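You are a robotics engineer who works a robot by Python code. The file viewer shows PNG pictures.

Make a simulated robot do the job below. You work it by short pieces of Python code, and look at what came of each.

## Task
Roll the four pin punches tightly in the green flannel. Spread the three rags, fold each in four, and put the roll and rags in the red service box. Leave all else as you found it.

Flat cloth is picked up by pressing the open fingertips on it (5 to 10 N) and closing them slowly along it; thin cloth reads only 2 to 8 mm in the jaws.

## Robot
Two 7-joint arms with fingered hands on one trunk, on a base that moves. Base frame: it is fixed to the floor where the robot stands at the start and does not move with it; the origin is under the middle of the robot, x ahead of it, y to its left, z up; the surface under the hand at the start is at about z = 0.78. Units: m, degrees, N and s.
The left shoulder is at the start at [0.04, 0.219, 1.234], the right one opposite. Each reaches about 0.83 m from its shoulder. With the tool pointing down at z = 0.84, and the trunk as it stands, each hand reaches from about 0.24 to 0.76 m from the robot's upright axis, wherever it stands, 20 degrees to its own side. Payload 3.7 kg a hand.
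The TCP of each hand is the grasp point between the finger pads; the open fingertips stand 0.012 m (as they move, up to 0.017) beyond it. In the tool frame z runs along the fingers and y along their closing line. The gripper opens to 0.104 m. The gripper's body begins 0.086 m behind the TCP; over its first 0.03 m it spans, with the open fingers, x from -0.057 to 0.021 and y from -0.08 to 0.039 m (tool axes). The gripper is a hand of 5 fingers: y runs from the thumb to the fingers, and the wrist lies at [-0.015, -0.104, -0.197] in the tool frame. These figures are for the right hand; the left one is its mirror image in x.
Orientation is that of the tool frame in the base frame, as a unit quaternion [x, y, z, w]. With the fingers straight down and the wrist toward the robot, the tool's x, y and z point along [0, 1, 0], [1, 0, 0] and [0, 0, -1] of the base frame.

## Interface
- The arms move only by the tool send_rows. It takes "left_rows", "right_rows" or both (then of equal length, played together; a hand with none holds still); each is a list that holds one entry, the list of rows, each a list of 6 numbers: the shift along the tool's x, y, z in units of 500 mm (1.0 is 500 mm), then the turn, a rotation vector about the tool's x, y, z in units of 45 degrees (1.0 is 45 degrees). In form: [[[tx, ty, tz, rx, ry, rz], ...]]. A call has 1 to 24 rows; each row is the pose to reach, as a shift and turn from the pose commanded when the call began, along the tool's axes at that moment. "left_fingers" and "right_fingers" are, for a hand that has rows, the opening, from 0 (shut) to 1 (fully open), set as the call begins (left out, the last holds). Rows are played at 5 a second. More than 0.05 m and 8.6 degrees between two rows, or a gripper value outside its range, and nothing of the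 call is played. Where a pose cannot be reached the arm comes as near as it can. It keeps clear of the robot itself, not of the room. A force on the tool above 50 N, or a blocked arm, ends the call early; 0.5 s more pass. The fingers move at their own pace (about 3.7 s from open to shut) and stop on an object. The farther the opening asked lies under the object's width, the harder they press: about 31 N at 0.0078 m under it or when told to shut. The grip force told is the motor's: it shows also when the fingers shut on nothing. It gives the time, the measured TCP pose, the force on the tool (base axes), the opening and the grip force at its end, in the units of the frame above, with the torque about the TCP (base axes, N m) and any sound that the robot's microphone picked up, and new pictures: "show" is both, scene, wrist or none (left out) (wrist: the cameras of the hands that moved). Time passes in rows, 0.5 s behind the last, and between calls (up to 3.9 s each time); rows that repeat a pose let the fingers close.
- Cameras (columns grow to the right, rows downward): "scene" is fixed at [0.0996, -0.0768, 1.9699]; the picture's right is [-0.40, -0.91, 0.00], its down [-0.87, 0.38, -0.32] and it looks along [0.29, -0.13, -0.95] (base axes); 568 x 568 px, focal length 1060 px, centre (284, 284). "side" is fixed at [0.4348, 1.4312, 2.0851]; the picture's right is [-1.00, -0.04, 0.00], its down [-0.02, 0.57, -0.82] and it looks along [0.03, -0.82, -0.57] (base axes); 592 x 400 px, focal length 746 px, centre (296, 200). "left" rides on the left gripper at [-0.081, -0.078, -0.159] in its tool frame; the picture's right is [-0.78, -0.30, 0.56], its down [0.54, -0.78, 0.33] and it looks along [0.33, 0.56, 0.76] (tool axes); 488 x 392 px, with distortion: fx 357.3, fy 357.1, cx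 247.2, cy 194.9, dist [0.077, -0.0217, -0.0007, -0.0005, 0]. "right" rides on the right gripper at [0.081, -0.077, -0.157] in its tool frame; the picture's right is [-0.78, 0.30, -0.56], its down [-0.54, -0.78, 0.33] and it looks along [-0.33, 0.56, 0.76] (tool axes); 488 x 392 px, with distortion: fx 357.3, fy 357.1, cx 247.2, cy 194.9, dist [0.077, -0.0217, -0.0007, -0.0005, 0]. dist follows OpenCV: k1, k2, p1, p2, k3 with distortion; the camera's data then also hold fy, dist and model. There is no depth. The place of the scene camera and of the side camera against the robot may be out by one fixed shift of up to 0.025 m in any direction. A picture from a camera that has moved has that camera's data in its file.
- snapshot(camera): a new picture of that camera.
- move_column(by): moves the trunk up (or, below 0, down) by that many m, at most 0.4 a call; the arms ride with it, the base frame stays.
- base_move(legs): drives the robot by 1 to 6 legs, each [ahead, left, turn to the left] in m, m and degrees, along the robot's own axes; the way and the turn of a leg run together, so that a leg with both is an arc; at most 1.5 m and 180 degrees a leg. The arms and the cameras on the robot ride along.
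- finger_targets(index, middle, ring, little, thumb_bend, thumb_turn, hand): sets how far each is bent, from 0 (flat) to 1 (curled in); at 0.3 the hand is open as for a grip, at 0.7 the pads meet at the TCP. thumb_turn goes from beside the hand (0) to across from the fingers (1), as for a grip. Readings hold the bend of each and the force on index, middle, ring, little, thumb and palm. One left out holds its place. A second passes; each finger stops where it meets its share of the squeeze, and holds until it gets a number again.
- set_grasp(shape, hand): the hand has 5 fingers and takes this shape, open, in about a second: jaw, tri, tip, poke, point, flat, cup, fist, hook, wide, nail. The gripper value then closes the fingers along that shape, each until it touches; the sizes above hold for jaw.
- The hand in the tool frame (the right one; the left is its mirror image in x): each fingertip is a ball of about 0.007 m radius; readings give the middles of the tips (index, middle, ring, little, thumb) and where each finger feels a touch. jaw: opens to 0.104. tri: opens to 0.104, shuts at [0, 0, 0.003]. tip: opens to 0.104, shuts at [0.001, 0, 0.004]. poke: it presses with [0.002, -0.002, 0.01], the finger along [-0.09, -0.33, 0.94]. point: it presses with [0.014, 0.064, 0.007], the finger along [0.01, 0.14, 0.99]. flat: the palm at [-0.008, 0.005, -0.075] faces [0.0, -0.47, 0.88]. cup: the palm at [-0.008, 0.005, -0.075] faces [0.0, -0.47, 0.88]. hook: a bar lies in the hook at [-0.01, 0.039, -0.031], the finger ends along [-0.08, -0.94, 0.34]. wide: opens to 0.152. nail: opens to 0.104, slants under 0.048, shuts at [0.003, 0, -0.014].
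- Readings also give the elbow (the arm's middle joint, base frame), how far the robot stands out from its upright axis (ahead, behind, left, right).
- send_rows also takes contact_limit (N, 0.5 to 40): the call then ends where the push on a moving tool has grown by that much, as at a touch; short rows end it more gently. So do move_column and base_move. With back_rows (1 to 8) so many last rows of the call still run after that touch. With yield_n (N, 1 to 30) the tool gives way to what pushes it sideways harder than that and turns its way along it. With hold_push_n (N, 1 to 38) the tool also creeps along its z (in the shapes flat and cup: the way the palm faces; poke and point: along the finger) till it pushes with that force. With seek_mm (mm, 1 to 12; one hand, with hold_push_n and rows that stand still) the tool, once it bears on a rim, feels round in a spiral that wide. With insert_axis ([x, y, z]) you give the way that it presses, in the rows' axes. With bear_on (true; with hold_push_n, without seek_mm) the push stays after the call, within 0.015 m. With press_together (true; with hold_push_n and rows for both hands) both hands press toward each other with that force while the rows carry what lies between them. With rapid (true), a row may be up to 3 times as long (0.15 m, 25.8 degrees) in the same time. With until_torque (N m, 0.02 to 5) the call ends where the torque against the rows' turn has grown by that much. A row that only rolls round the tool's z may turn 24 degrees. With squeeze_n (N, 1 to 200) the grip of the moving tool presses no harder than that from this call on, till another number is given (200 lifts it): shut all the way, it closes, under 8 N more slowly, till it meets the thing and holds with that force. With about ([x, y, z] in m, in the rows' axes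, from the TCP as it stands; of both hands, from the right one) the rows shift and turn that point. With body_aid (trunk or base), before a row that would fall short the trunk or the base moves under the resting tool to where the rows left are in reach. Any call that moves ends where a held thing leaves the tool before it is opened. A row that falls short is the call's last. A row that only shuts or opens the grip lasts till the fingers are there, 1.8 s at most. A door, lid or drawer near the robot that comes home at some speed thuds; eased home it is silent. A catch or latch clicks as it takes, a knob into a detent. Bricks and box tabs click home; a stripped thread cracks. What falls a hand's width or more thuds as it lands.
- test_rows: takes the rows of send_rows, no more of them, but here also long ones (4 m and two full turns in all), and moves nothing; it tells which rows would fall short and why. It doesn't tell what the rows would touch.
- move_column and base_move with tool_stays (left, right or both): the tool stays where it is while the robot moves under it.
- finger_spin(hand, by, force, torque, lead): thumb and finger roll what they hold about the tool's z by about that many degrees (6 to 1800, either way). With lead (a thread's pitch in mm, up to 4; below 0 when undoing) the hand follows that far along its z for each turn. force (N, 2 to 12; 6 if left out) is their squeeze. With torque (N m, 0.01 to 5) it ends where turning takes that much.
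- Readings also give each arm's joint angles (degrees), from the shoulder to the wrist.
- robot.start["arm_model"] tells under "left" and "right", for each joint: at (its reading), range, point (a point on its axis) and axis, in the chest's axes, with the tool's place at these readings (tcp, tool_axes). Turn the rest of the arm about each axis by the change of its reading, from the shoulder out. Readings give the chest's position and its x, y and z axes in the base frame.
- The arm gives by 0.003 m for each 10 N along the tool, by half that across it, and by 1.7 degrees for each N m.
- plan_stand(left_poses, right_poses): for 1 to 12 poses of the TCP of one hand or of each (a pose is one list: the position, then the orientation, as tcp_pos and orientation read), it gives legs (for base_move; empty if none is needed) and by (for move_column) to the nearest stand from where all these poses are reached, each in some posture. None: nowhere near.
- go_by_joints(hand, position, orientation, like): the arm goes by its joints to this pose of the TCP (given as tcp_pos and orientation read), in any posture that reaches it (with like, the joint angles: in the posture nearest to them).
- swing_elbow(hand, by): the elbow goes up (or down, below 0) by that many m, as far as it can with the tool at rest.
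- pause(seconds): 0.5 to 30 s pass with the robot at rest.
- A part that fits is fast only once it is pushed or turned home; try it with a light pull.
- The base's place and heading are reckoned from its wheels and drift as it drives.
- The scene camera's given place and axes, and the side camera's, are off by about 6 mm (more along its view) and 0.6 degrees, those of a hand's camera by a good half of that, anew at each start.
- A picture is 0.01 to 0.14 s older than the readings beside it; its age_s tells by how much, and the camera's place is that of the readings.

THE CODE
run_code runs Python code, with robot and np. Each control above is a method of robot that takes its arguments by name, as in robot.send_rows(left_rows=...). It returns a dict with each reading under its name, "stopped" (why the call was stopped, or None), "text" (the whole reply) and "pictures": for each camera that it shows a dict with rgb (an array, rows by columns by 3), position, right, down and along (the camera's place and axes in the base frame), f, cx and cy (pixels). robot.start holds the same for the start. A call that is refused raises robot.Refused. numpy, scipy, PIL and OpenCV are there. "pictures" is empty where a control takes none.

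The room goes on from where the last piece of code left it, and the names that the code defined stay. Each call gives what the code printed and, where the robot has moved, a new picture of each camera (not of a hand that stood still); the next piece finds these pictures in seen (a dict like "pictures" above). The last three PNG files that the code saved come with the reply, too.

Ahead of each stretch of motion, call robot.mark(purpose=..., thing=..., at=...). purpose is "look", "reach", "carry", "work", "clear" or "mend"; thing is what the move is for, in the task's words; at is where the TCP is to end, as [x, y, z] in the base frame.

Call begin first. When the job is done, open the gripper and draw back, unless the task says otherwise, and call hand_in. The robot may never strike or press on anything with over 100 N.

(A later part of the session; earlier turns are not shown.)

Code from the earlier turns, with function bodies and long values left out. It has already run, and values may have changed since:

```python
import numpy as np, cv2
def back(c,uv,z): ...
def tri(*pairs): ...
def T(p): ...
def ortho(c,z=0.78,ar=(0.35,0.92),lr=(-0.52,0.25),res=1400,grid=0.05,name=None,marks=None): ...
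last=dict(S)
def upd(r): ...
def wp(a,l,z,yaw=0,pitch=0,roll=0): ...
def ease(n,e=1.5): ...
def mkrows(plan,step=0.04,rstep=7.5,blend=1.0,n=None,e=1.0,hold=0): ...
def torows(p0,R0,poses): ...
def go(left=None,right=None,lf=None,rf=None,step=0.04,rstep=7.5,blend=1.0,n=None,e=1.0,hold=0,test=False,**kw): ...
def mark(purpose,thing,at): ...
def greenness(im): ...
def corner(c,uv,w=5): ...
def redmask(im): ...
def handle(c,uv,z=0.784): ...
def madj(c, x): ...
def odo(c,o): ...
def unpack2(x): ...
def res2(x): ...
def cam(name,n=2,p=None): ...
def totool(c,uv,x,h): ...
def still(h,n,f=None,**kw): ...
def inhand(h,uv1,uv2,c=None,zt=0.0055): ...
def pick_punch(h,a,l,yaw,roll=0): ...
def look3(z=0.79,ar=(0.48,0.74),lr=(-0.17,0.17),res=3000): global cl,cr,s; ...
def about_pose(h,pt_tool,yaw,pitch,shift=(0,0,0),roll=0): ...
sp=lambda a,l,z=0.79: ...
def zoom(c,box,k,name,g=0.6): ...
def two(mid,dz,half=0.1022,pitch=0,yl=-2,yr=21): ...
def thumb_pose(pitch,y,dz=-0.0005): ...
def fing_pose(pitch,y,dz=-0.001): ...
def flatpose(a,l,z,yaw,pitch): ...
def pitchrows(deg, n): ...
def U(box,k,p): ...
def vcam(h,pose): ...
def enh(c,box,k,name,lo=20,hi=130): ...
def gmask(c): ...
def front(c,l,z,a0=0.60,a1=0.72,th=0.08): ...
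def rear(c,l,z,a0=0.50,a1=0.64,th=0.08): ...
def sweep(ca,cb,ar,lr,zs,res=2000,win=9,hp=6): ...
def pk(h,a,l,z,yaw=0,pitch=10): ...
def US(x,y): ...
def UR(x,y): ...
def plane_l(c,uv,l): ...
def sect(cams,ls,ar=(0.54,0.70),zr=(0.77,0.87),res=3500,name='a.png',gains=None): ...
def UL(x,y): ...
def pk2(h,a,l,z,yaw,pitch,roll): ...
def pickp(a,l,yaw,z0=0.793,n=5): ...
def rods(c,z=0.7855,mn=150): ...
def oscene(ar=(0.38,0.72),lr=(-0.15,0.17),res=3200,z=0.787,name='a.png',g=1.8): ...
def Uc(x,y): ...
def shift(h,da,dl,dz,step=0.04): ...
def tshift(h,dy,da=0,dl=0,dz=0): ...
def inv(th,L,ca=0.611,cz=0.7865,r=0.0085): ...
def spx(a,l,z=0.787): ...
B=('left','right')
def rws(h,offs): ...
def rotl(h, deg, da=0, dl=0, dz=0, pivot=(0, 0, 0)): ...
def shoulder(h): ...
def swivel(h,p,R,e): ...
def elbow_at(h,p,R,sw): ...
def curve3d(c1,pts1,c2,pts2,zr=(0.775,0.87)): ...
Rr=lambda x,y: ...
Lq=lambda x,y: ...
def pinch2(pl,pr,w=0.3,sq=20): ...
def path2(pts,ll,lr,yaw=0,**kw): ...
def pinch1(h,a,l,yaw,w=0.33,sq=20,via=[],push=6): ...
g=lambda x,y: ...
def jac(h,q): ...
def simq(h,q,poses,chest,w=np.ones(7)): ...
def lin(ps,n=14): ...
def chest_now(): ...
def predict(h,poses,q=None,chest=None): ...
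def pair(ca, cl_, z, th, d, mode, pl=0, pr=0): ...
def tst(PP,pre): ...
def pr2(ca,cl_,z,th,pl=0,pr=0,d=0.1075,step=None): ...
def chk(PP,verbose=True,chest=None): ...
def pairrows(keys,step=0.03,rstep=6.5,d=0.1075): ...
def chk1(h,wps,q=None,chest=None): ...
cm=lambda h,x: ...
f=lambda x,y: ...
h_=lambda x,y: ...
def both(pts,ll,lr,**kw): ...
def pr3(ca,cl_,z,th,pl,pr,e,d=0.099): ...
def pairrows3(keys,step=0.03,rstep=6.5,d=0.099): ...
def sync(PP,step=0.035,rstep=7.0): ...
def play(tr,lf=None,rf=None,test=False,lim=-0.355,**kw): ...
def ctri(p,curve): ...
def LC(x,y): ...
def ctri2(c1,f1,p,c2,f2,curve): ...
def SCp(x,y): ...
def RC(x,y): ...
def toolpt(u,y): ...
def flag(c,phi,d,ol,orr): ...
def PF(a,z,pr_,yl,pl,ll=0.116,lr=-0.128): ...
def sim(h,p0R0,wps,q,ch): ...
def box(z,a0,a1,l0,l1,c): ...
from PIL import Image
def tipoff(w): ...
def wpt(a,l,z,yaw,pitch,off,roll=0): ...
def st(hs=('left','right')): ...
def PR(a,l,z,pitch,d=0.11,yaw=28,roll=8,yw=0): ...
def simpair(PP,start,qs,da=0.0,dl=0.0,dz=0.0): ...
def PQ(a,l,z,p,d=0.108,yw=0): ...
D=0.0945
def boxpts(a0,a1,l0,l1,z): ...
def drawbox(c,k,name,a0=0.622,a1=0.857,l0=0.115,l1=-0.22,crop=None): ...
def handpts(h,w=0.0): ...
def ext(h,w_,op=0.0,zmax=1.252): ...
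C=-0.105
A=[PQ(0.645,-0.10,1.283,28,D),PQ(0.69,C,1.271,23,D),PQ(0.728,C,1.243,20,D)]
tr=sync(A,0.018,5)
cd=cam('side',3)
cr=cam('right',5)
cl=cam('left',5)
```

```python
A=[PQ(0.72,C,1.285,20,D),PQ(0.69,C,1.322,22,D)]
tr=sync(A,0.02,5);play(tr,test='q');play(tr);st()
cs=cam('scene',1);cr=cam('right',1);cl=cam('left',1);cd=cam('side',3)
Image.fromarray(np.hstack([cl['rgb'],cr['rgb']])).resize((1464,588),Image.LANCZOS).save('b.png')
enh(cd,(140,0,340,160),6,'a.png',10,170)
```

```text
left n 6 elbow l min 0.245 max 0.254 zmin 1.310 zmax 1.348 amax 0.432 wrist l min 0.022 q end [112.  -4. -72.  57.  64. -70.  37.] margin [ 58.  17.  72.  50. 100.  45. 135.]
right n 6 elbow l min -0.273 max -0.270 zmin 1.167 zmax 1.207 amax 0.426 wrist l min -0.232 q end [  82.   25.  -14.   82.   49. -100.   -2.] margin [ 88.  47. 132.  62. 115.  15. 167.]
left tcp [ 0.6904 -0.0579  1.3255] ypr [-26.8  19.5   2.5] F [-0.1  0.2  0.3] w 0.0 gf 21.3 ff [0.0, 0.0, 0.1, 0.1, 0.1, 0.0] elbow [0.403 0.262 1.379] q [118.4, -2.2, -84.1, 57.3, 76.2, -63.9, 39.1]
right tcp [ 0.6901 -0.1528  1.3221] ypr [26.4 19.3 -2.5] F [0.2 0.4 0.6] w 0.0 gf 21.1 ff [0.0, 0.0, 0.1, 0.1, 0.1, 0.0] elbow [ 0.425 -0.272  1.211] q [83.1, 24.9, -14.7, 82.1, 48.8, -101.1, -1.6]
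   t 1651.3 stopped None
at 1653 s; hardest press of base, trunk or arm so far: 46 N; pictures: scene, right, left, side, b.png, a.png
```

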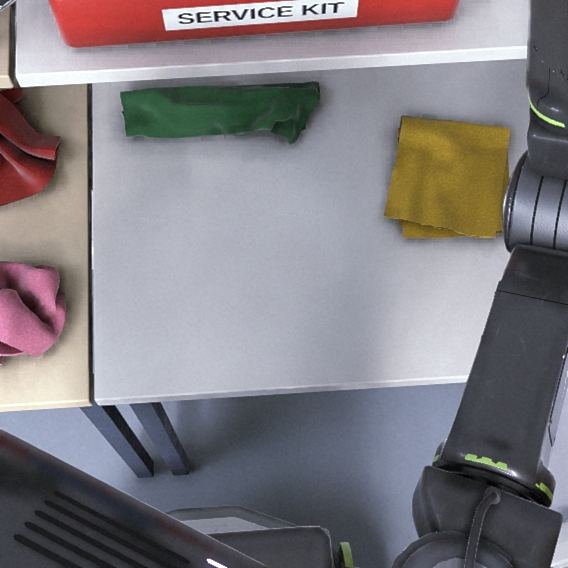

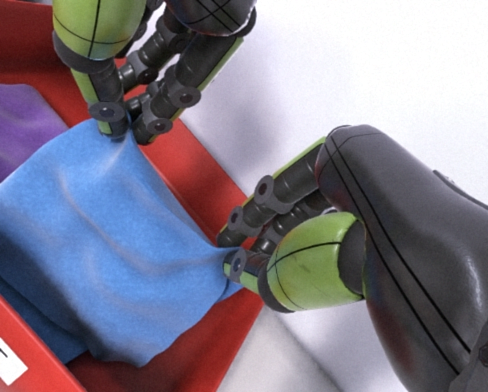

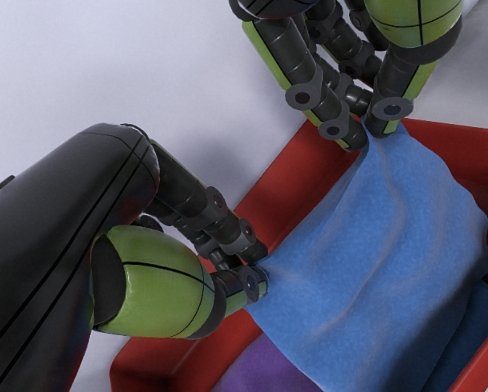

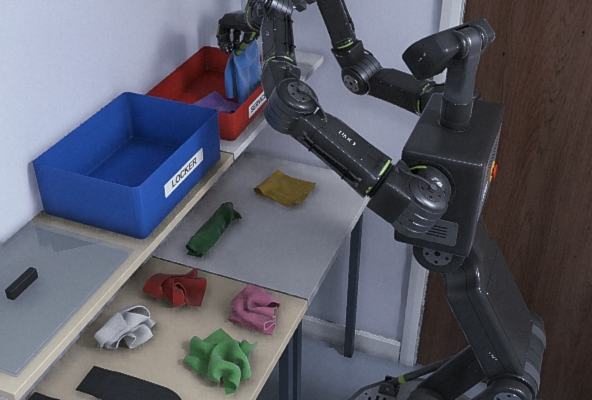

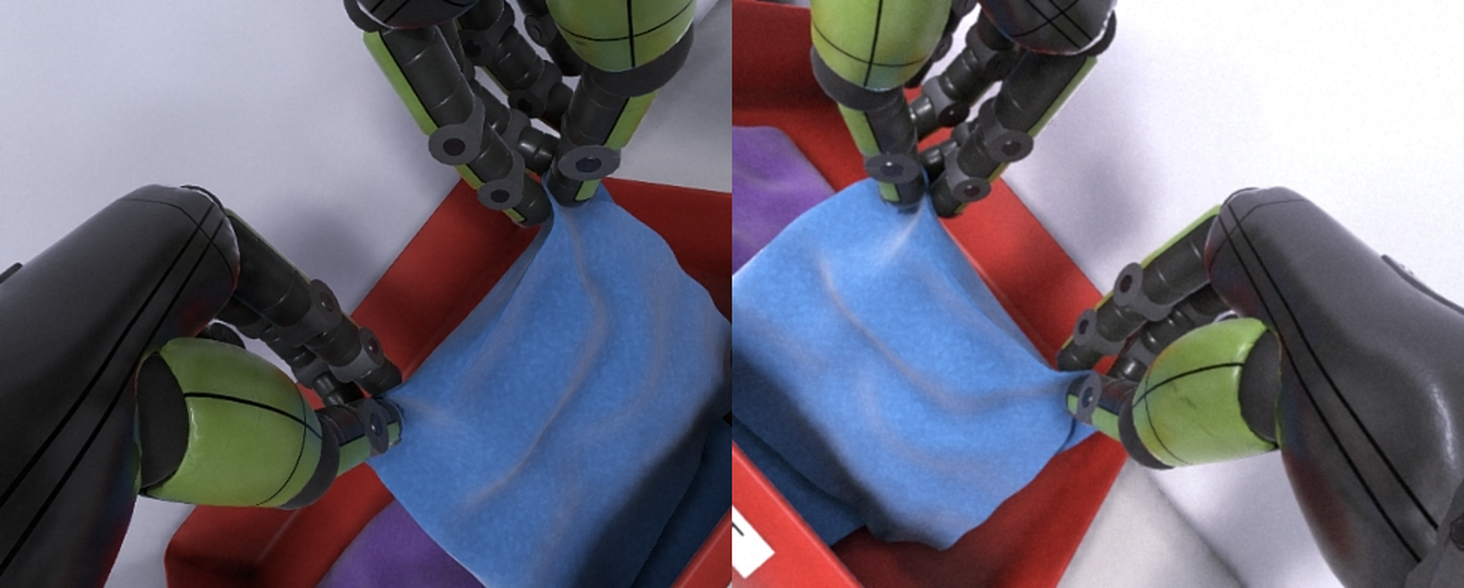

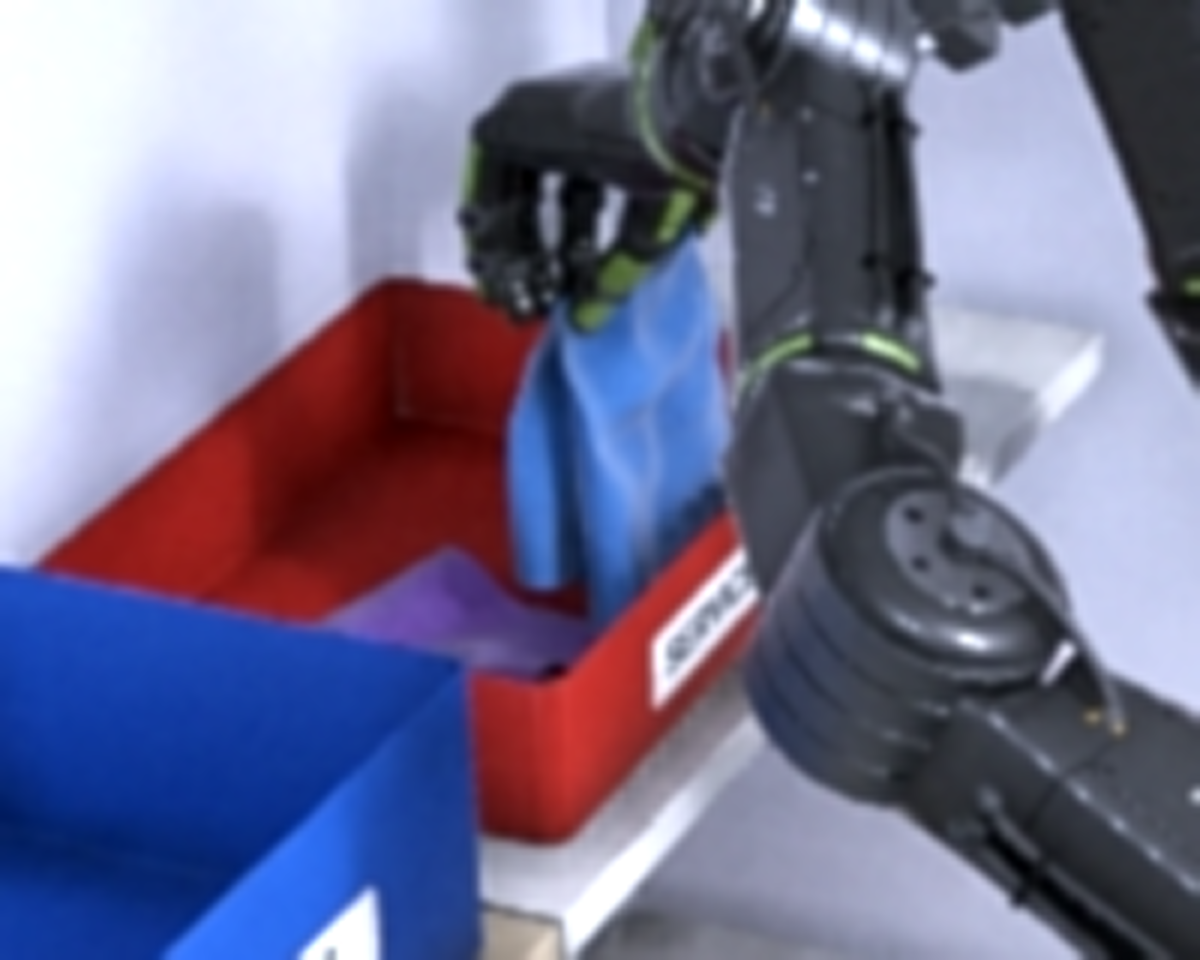

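```python
cr=cam('right',4);cl=cam('left',4)
enh(cr,(0,200,250,392),4,'a.png',5,130);enh(cl,(290,200,488,392),4,'b.png',0,80)
print(T(cr['position']),T(cl['position']),last['clock'])
```

```text
[ 0.5345 -0.1326  1.4442] [ 0.5419 -0.084   1.4401] 1651.3
at 1653 s; hardest press of base, trunk or arm so far: 46 N; pictures: a.png, b.png
```

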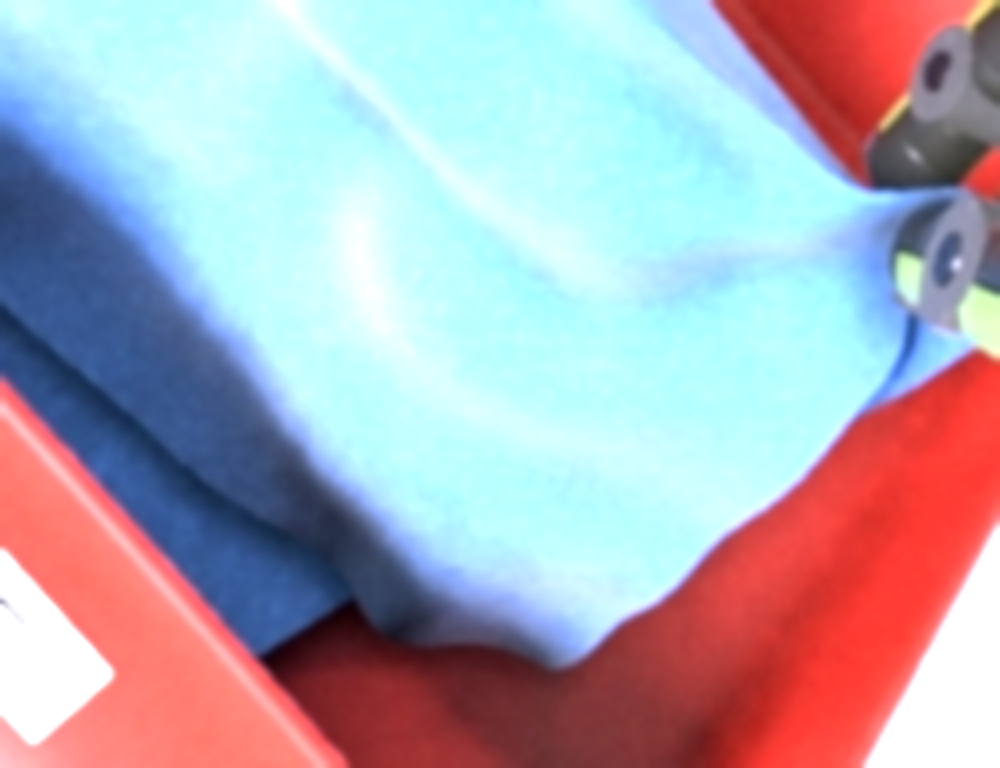

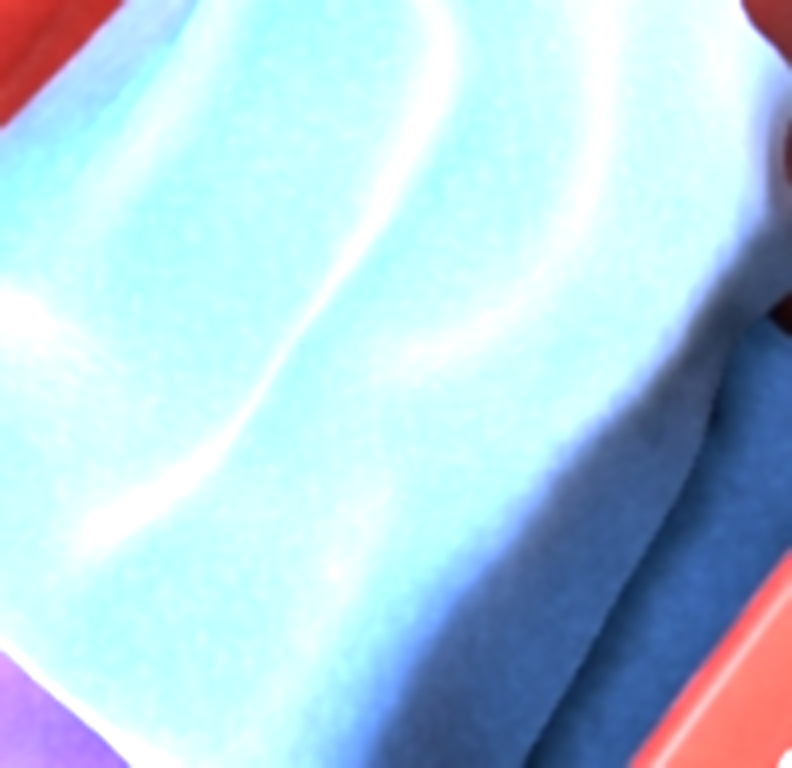

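```python
for ur,ul in [((86,347),(476,280)),((87,351),(482,279))]:
    print(T(tri((cr,ur),(cl,ul))[0]).round(3), tri((cr,ur),(cl,ul))[1:])
for z in (1.175,1.19,1.205):
    print(z,[T(back(cr,uv,z)).round(3)[:2].tolist() for uv in [(0,277),(45,318),(86,347),(66,364),(140,366),(100,360)]])
ortho(cr,1.18,(0.60,0.80),(-0.22,0.0),3600,0.02,'a.png');ortho(cl,1.18,(0.60,0.80),(-0.22,0.0),3600,0.02,'b.png')
for n_,g in (('a.png',1.8),('b.png',2.5)):
    im=np.array(Image.open(n_)).astype(np.float32)*g;Image.fromarray(np.clip(im,0,255).astype(np.uint8)).save(n_)
```

```text
[ 0.67  -0.14   1.184] ([0.00041672681251758053, 0.00041672681251743535],)
[ 0.668 -0.142  1.185] ([0.0009669015297158041, 0.0009669015297159236],)
1.175 [[0.662, -0.066], [0.667, -0.106], [0.675, -0.14], [0.659, -0.14], [0.696, -0.178], [0.677, -0.154]]
1.19 [[0.655, -0.07], [0.66, -0.108], [0.667, -0.14], [0.652, -0.139], [0.687, -0.176], [0.669, -0.153]]
1.205 [[0.648, -0.074], [0.652, -0.109], [0.66, -0.139], [0.645, -0.139], [0.678, -0.173], [0.661, -0.151]]
at 1653 s; hardest press of base, trunk or arm so far: 46 N; pictures: a.png, b.png
```

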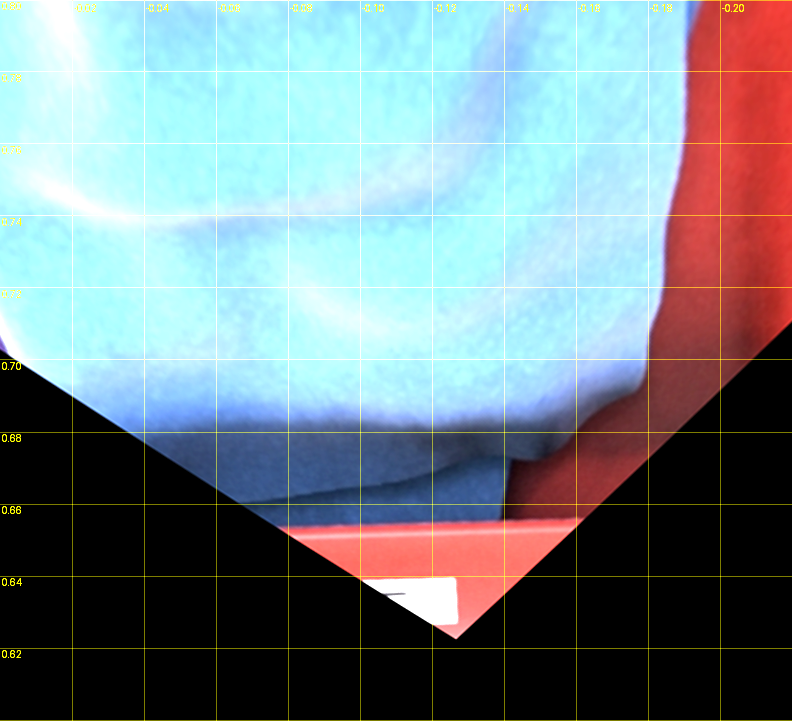

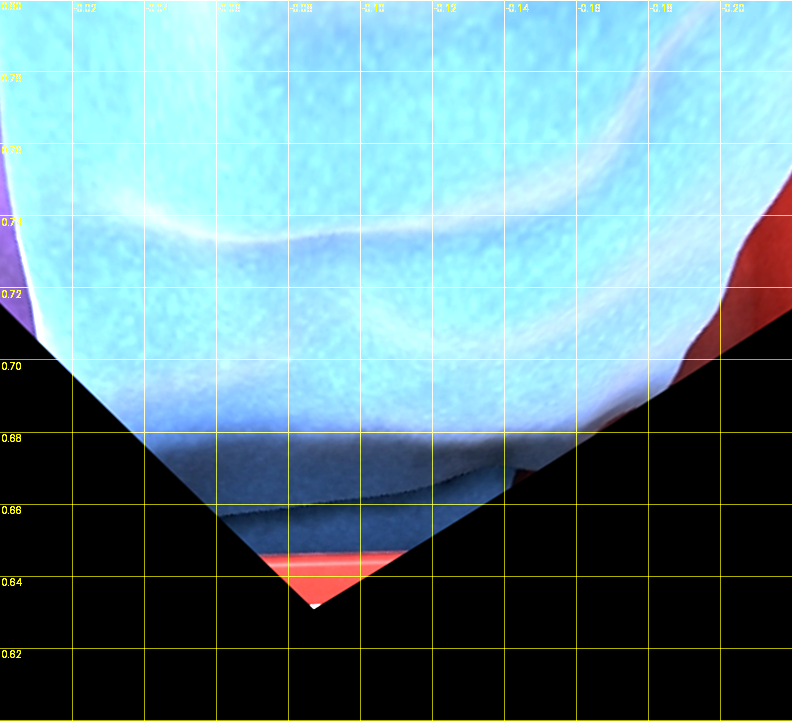

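```python
A=[PQ(0.705,C,1.298,21,D),PQ(0.74,C,1.258,20,D),PQ(0.772,C,1.222,18,0.096),PQ(0.786,C,1.2,17,0.0975)]
tr=sync(A,0.016,5);play(tr,test='q');play(tr);st()
cs=cam('scene',1);cr=cam('right',2);cl=cam('left',2);cd=cam('side',3)
Image.fromarray(np.hstack([np.clip(cl['rgb']*1.5,0,255).astype(np.uint8),cr['rgb']])).resize((1464,588),Image.LANCZOS).save('b.png')
ortho(cr,1.18,(0.60,0.84),(-0.22,0.06),3400,0.02,'a.png');
enh(cd,(140,10,340,170),6,'c.png',10,170)
```

```text
left n 11 elbow l min 0.182 max 0.259 zmin 1.299 zmax 1.374 amax 0.422 wrist l min 0.022 q end [104. -17. -84.  20.  80. -52.  15.] margin [ 53.   6.  61.  18.  84.  52. 133.]
right n 11 elbow l min -0.273 max -0.251 zmin 1.174 zmax 1.206 amax 0.430 wrist l min -0.233 q end [ 76.  21. -18.  62.  46. -83. -14.] margin [ 88.  44. 129.  60. 115.  15. 158.]
left tcp [ 0.7866 -0.0555  1.2033] ypr [-25.9  15.5   0.4] F [-0.2 -0.2  1. ] w 0.0 gf 20.7 ff [0.0, 0.1, 0.0, 0.0, 0.0, 0.0] elbow [0.42  0.196 1.3  ] q [103.4, -14.6, -82.4, 25.8, 76.8, -52.7, 18.1]
right tcp [ 0.7866 -0.1527  1.2005] ypr [26.2 15.7 -0.6] F [-0.1  0.8  0.7] w 0.0 gf 21.0 ff [0.0, 0.0, 0.0, 0.0, 0.1, 0.0] elbow [ 0.428 -0.251  1.173] q [75.9, 21.0, -17.6, 63.2, 45.6, -83.0, -13.3]
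   t 1656.1 stopped None
at 1656 s; hardest press of base, trunk or arm so far: 46 N; pictures: scene, right, left, side, b.png, a.png, c.png
```

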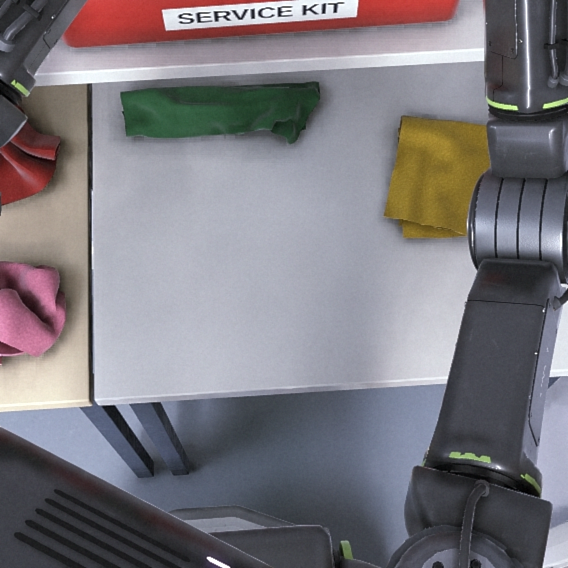

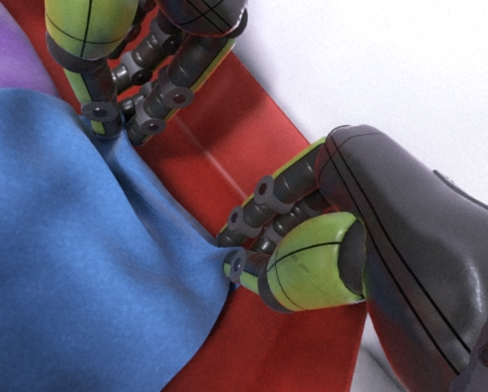

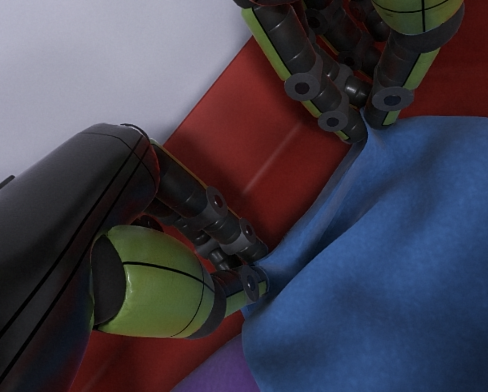

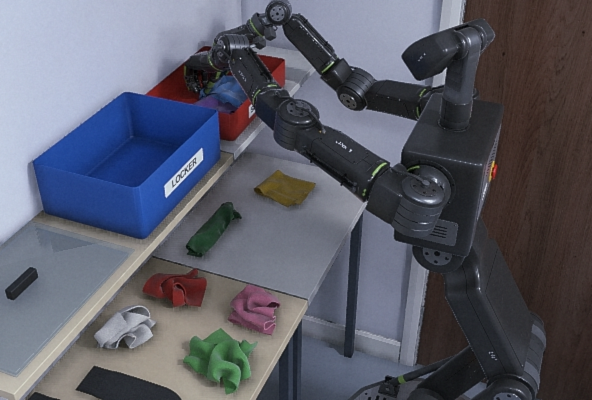

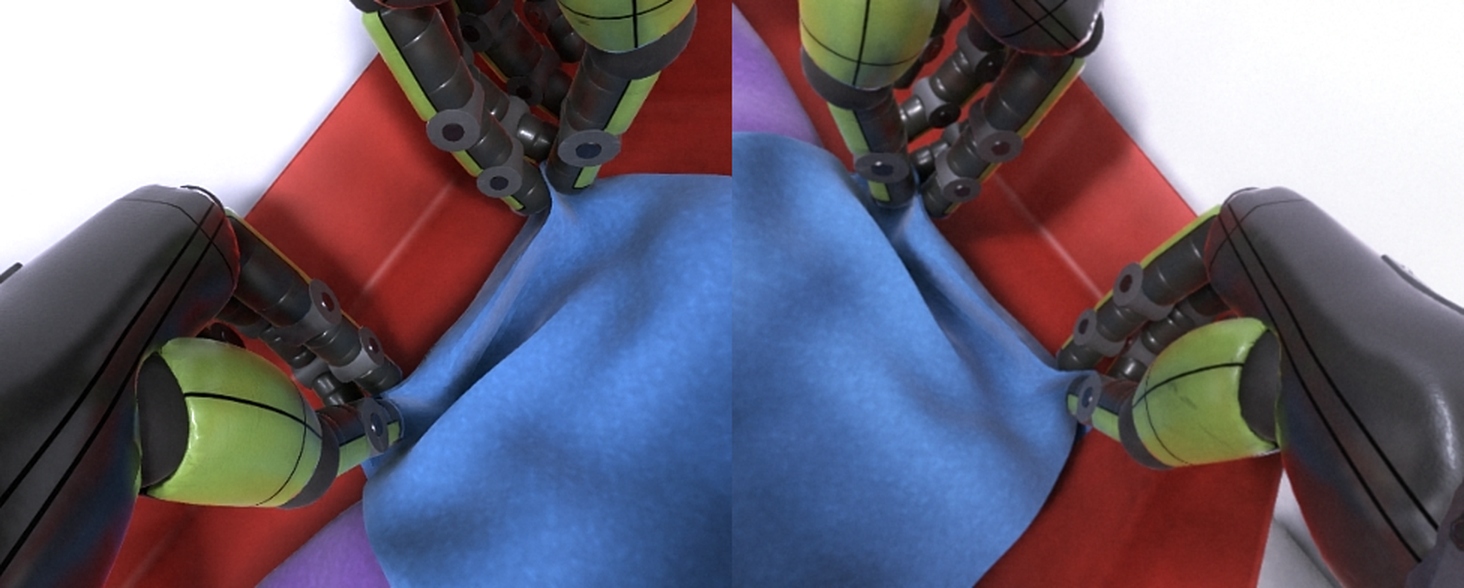

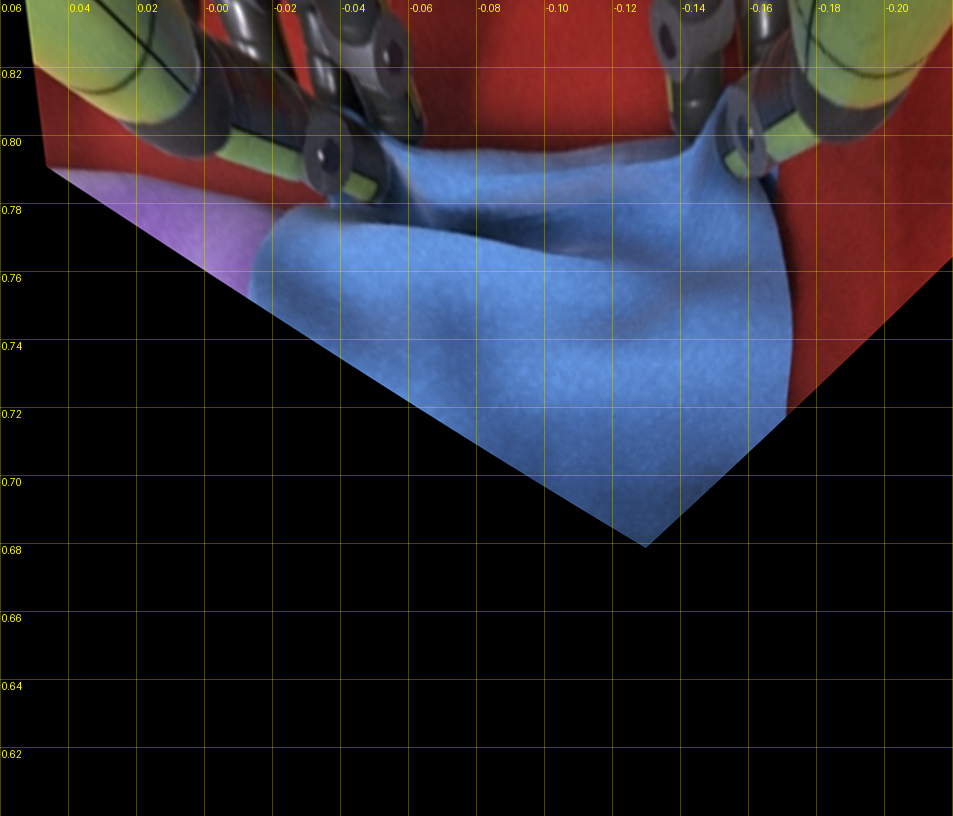

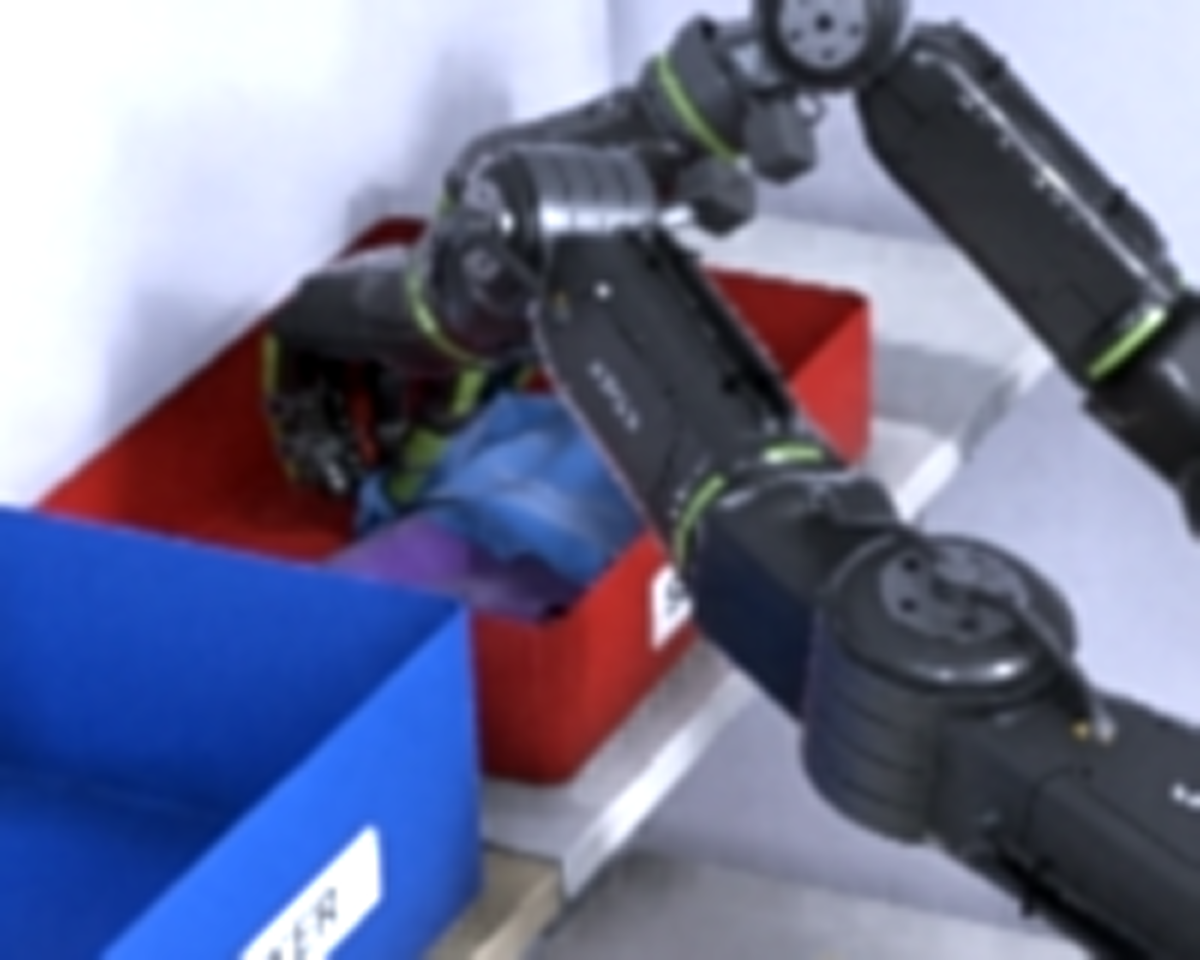

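```python
mark('clear','folded blue rag',[0.70,-0.15,1.30])
still(B,5,0.22)
A=[PQ(0.792,C,1.222,19,0.10),PQ(0.775,C,1.262,18,0.105),PQ(0.715,-0.10,1.305,13,0.11)]
tr=sync(A,0.02,5);play(tr,test='q');play(tr);st()
cs=cam('scene',1);cr=cam('right',3);cl=cam('left',3);cd=cam('side',3)
Image.fromarray(np.hstack([np.clip(cl['rgb']*1.5,0,255).astype(np.uint8),cr['rgb']])).resize((1464,588),Image.LANCZOS).save('b.png')
ortho(cr,1.18,(0.60,0.86),(-0.22,0.12),3000,0.02,'a.png');
enh(cd,(140,10,340,170),6,'c.png',10,170)
```

```text
left n 9 elbow l min 0.172 max 0.228 zmin 1.302 zmax 1.360 amax 0.416 wrist l min 0.024 q end [115.  -9. -79.  38.  81. -68.  25.] margin [ 55.   4.  66.  14.  83.  47. 147.]
right n 9 elbow l min -0.258 max -0.250 zmin 1.179 zmax 1.233 amax 0.435 wrist l min -0.236 q end [  88.   22.  -17.   67.   48. -101.   -6.] margin [ 82.  44. 129.  58. 116.  14. 158.]
left tcp [ 0.7145 -0.0451  1.3078] ypr [-25.6  11.7  -1.3] F [-0.4 -0.1  0.8] w 0.0239 gf 0.1 ff [0.0, 0.0, 0.0, 0.0, 0.0, 0.0] elbow [0.406 0.234 1.364] q [115.5, -7.6, -80.2, 39.8, 82.9, -67.8, 25.8]
right tcp [ 0.7156 -0.155   1.305 ] ypr [25.6 11.9  1.5] F [-0.1  0.7  0.9] w 0.0239 gf 0.1 ff [0.1, 0.0, 0.0, 0.1, 0.0, 0.1] elbow [ 0.431 -0.257  1.234] q [87.7, 22.1, -16.9, 67.6, 48.2, -101.5, -5.3]
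   t 1660.9 stopped None
at 1661 s; hardest press of base, trunk or arm so far: 46 N; pictures: scene, right, left, side, b.png, a.png, c.png
```

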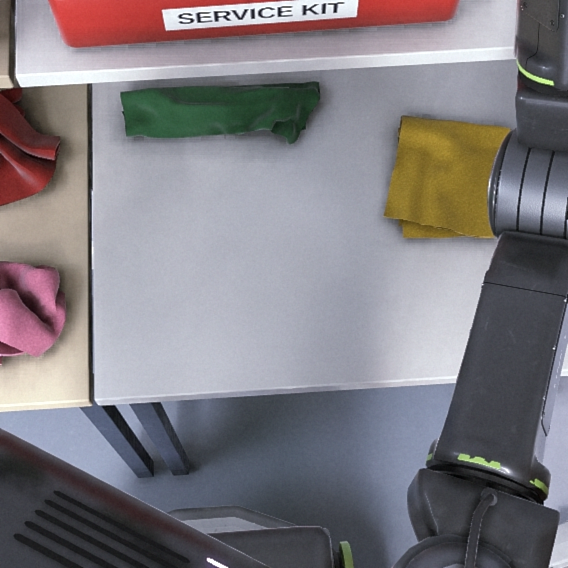

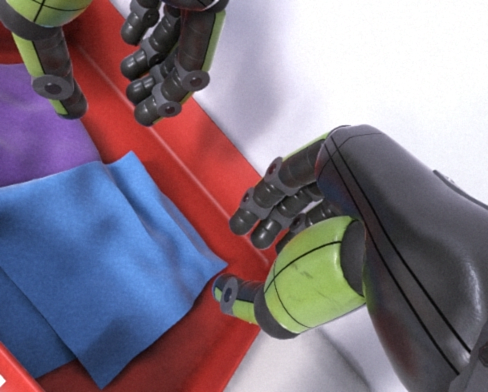

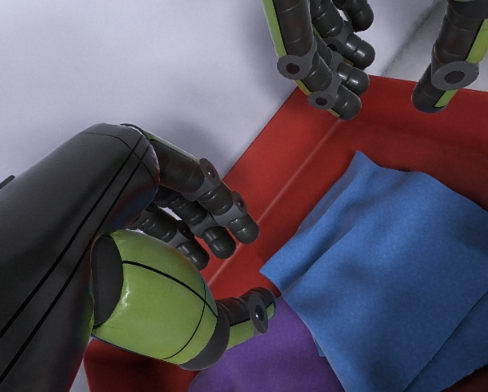

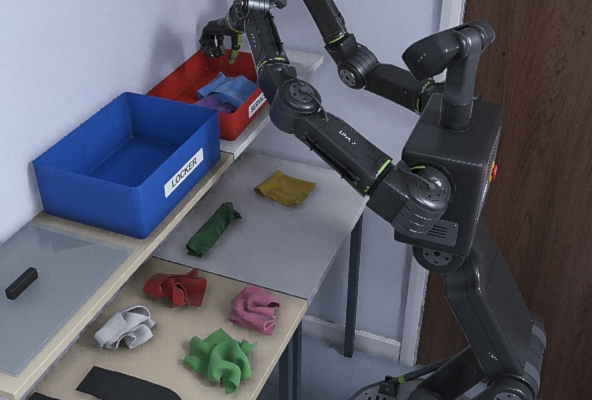

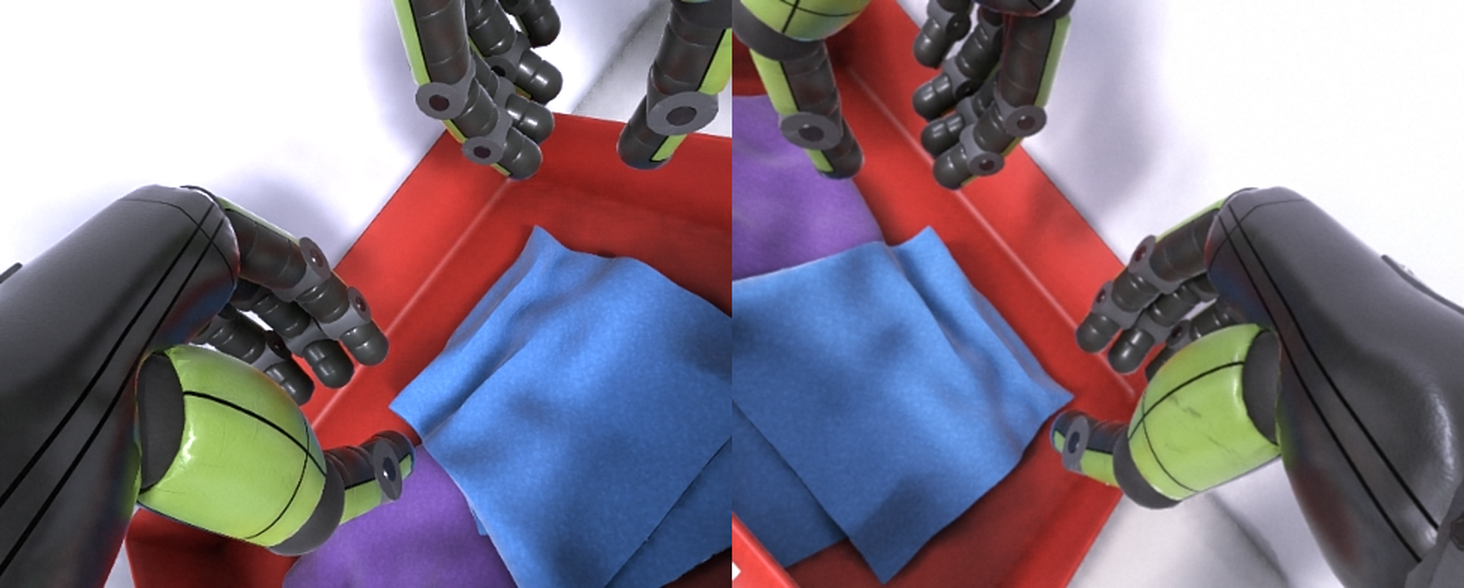

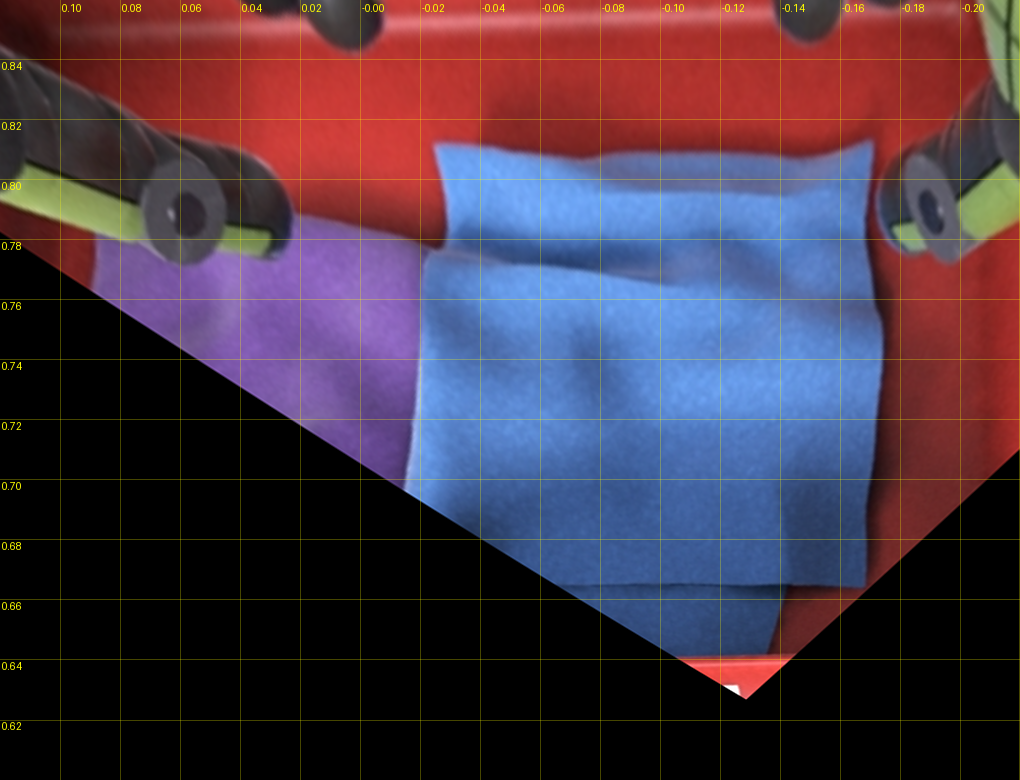

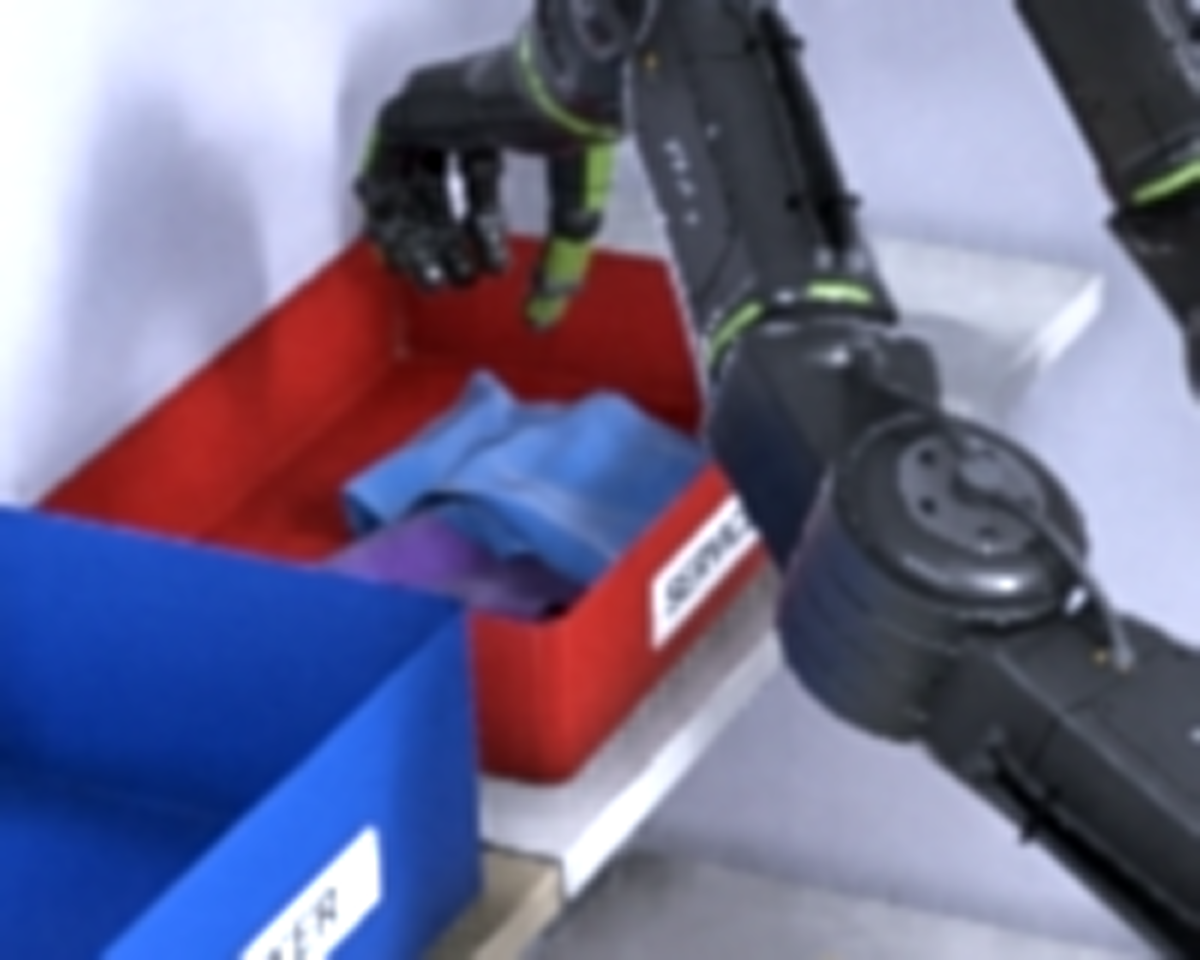

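```python
cd=cam('side',10);cl=cam('left',6)
enh(cd,(185,60,265,120),14,'a.png',15,150)
enh(cl,(240,130,488,392),4,'b.png',0,130)
for ur,ul in [((133,152),(261,271)),((227,264),(358,151)),((100,163),(283,298))]:
    print(T(tri((cr,ur),(cl,ul))[0]).round(3))
```

```text
[ 0.811 -0.028  1.182]
[ 0.796 -0.168  1.199]
[ 0.774 -0.026  1.181]
at 1661 s; hardest press of base, trunk or arm so far: 46 N; pictures: a.png, b.png
```

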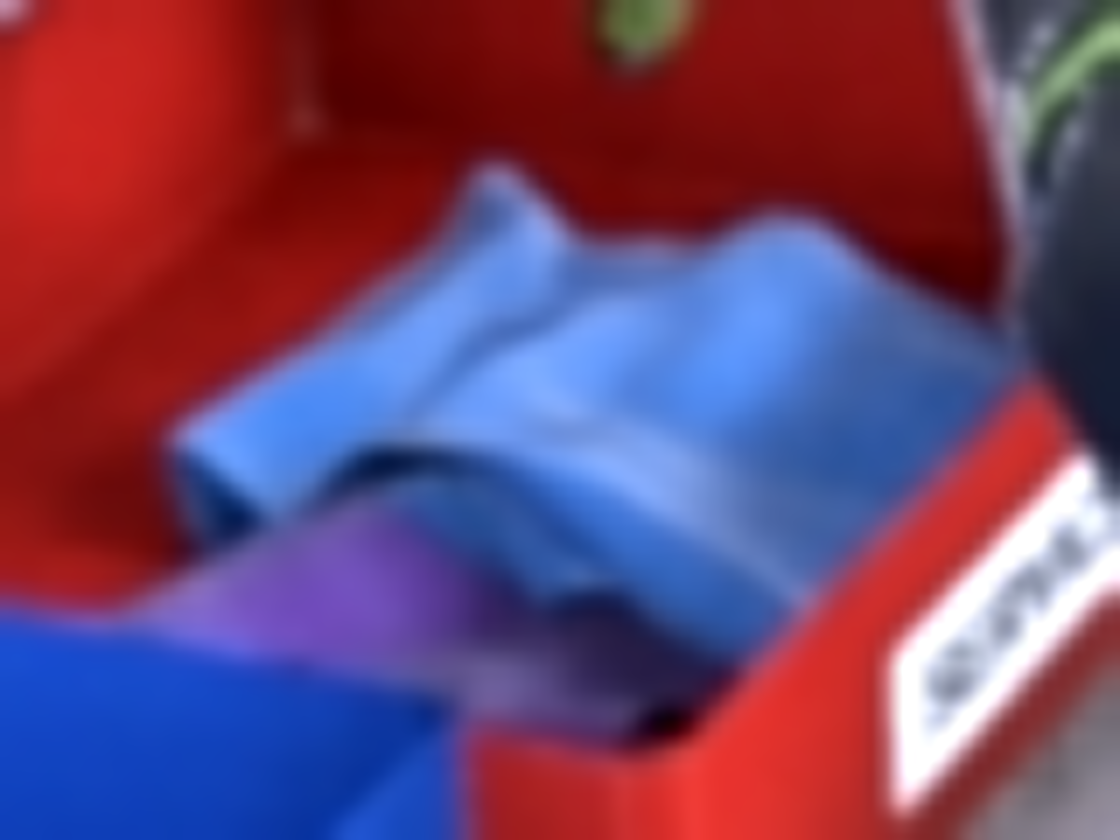

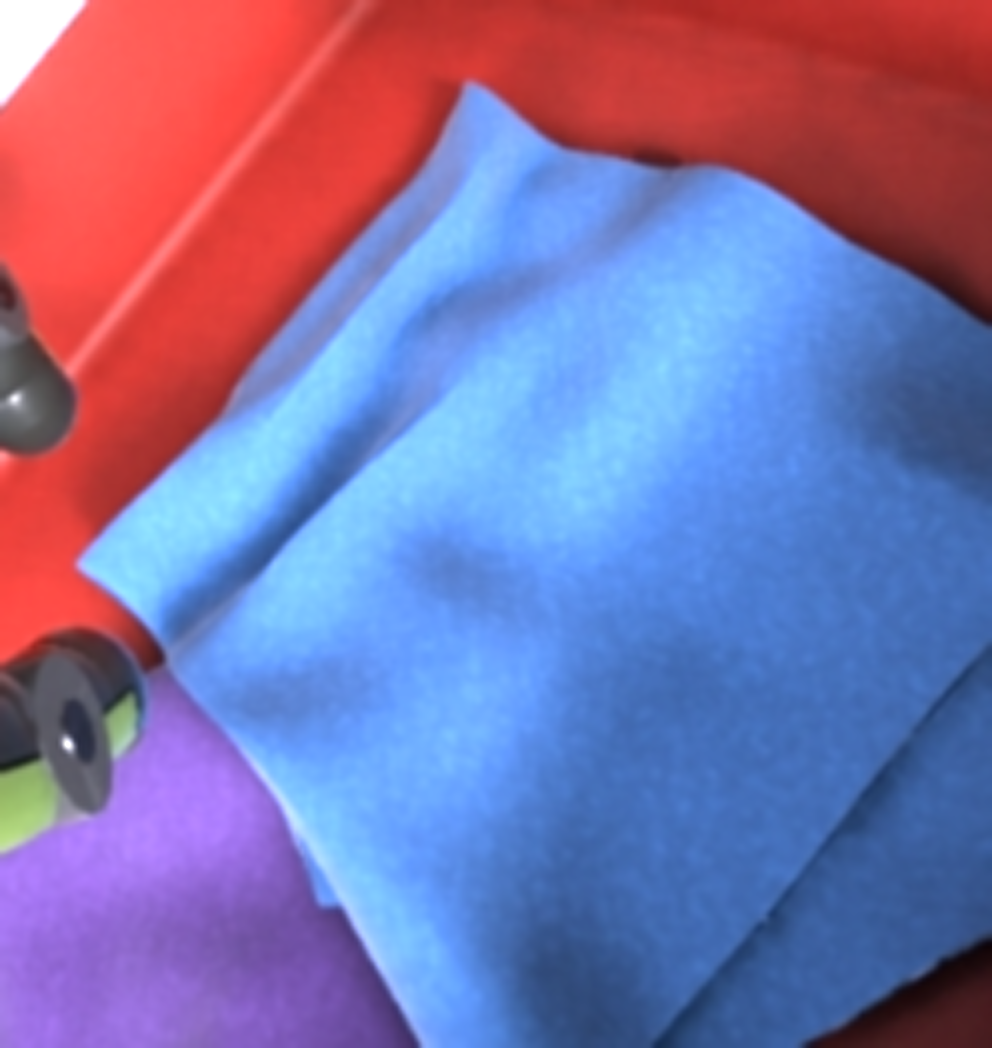

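```python
w_=wp(0.778,-0.102,1.186,20,3,3)
print(ext('right',w_,0.42))
chk1('right',[wp(0.77,-0.105,1.25,20,6,3),w_,wp(0.73,-0.105,1.27,20,10,3),wp(0.68,-0.10,1.32,20,20,0)])
chk1('left',[wp(0.67,0.07,1.35,-20,18,0)])
```

```text
a 0.725..0.845 l -0.143..-0.066 zmin 1.174 | all amax 0.845
right [ 0.77  -0.105  1.25 ] [ 89.  14. -23.  51.  41. -92.  -3.] elbow [ 0.446 -0.21   1.239] min l -0.257 wrist [ 0.662 -0.171  1.434] mg 14.0
right [ 0.778 -0.102  1.186] [ 83.  14. -24.  52.  40. -89.  -3.] elbow [ 0.445 -0.21   1.205] min l -0.211 wrist [ 0.679 -0.165  1.376] mg 23.0
right [ 0.73  -0.105  1.27 ] [ 84.  17. -20.  70.  43. -99.   4.] elbow [ 0.441 -0.231  1.212] min l -0.231 wrist [ 0.61  -0.176  1.445] mg 16.0
right [ 0.68 -0.1   1.32] [  82.   20.  -18.   89.   42. -103.   10.] elbow [ 0.436 -0.247  1.202] min l -0.247 wrist [ 0.53  -0.171  1.47 ] mg 12.0
left [0.67 0.07 1.35] [120.  17. -81.  75.  78. -72.  43.] elbow [0.392 0.371 1.383] min l 0.228 wrist [0.525 0.139 1.505] mg 14.0
at 1661 s; hardest press of base, trunk or arm so far: 46 N; pictures: none, as the robot has not moved
```

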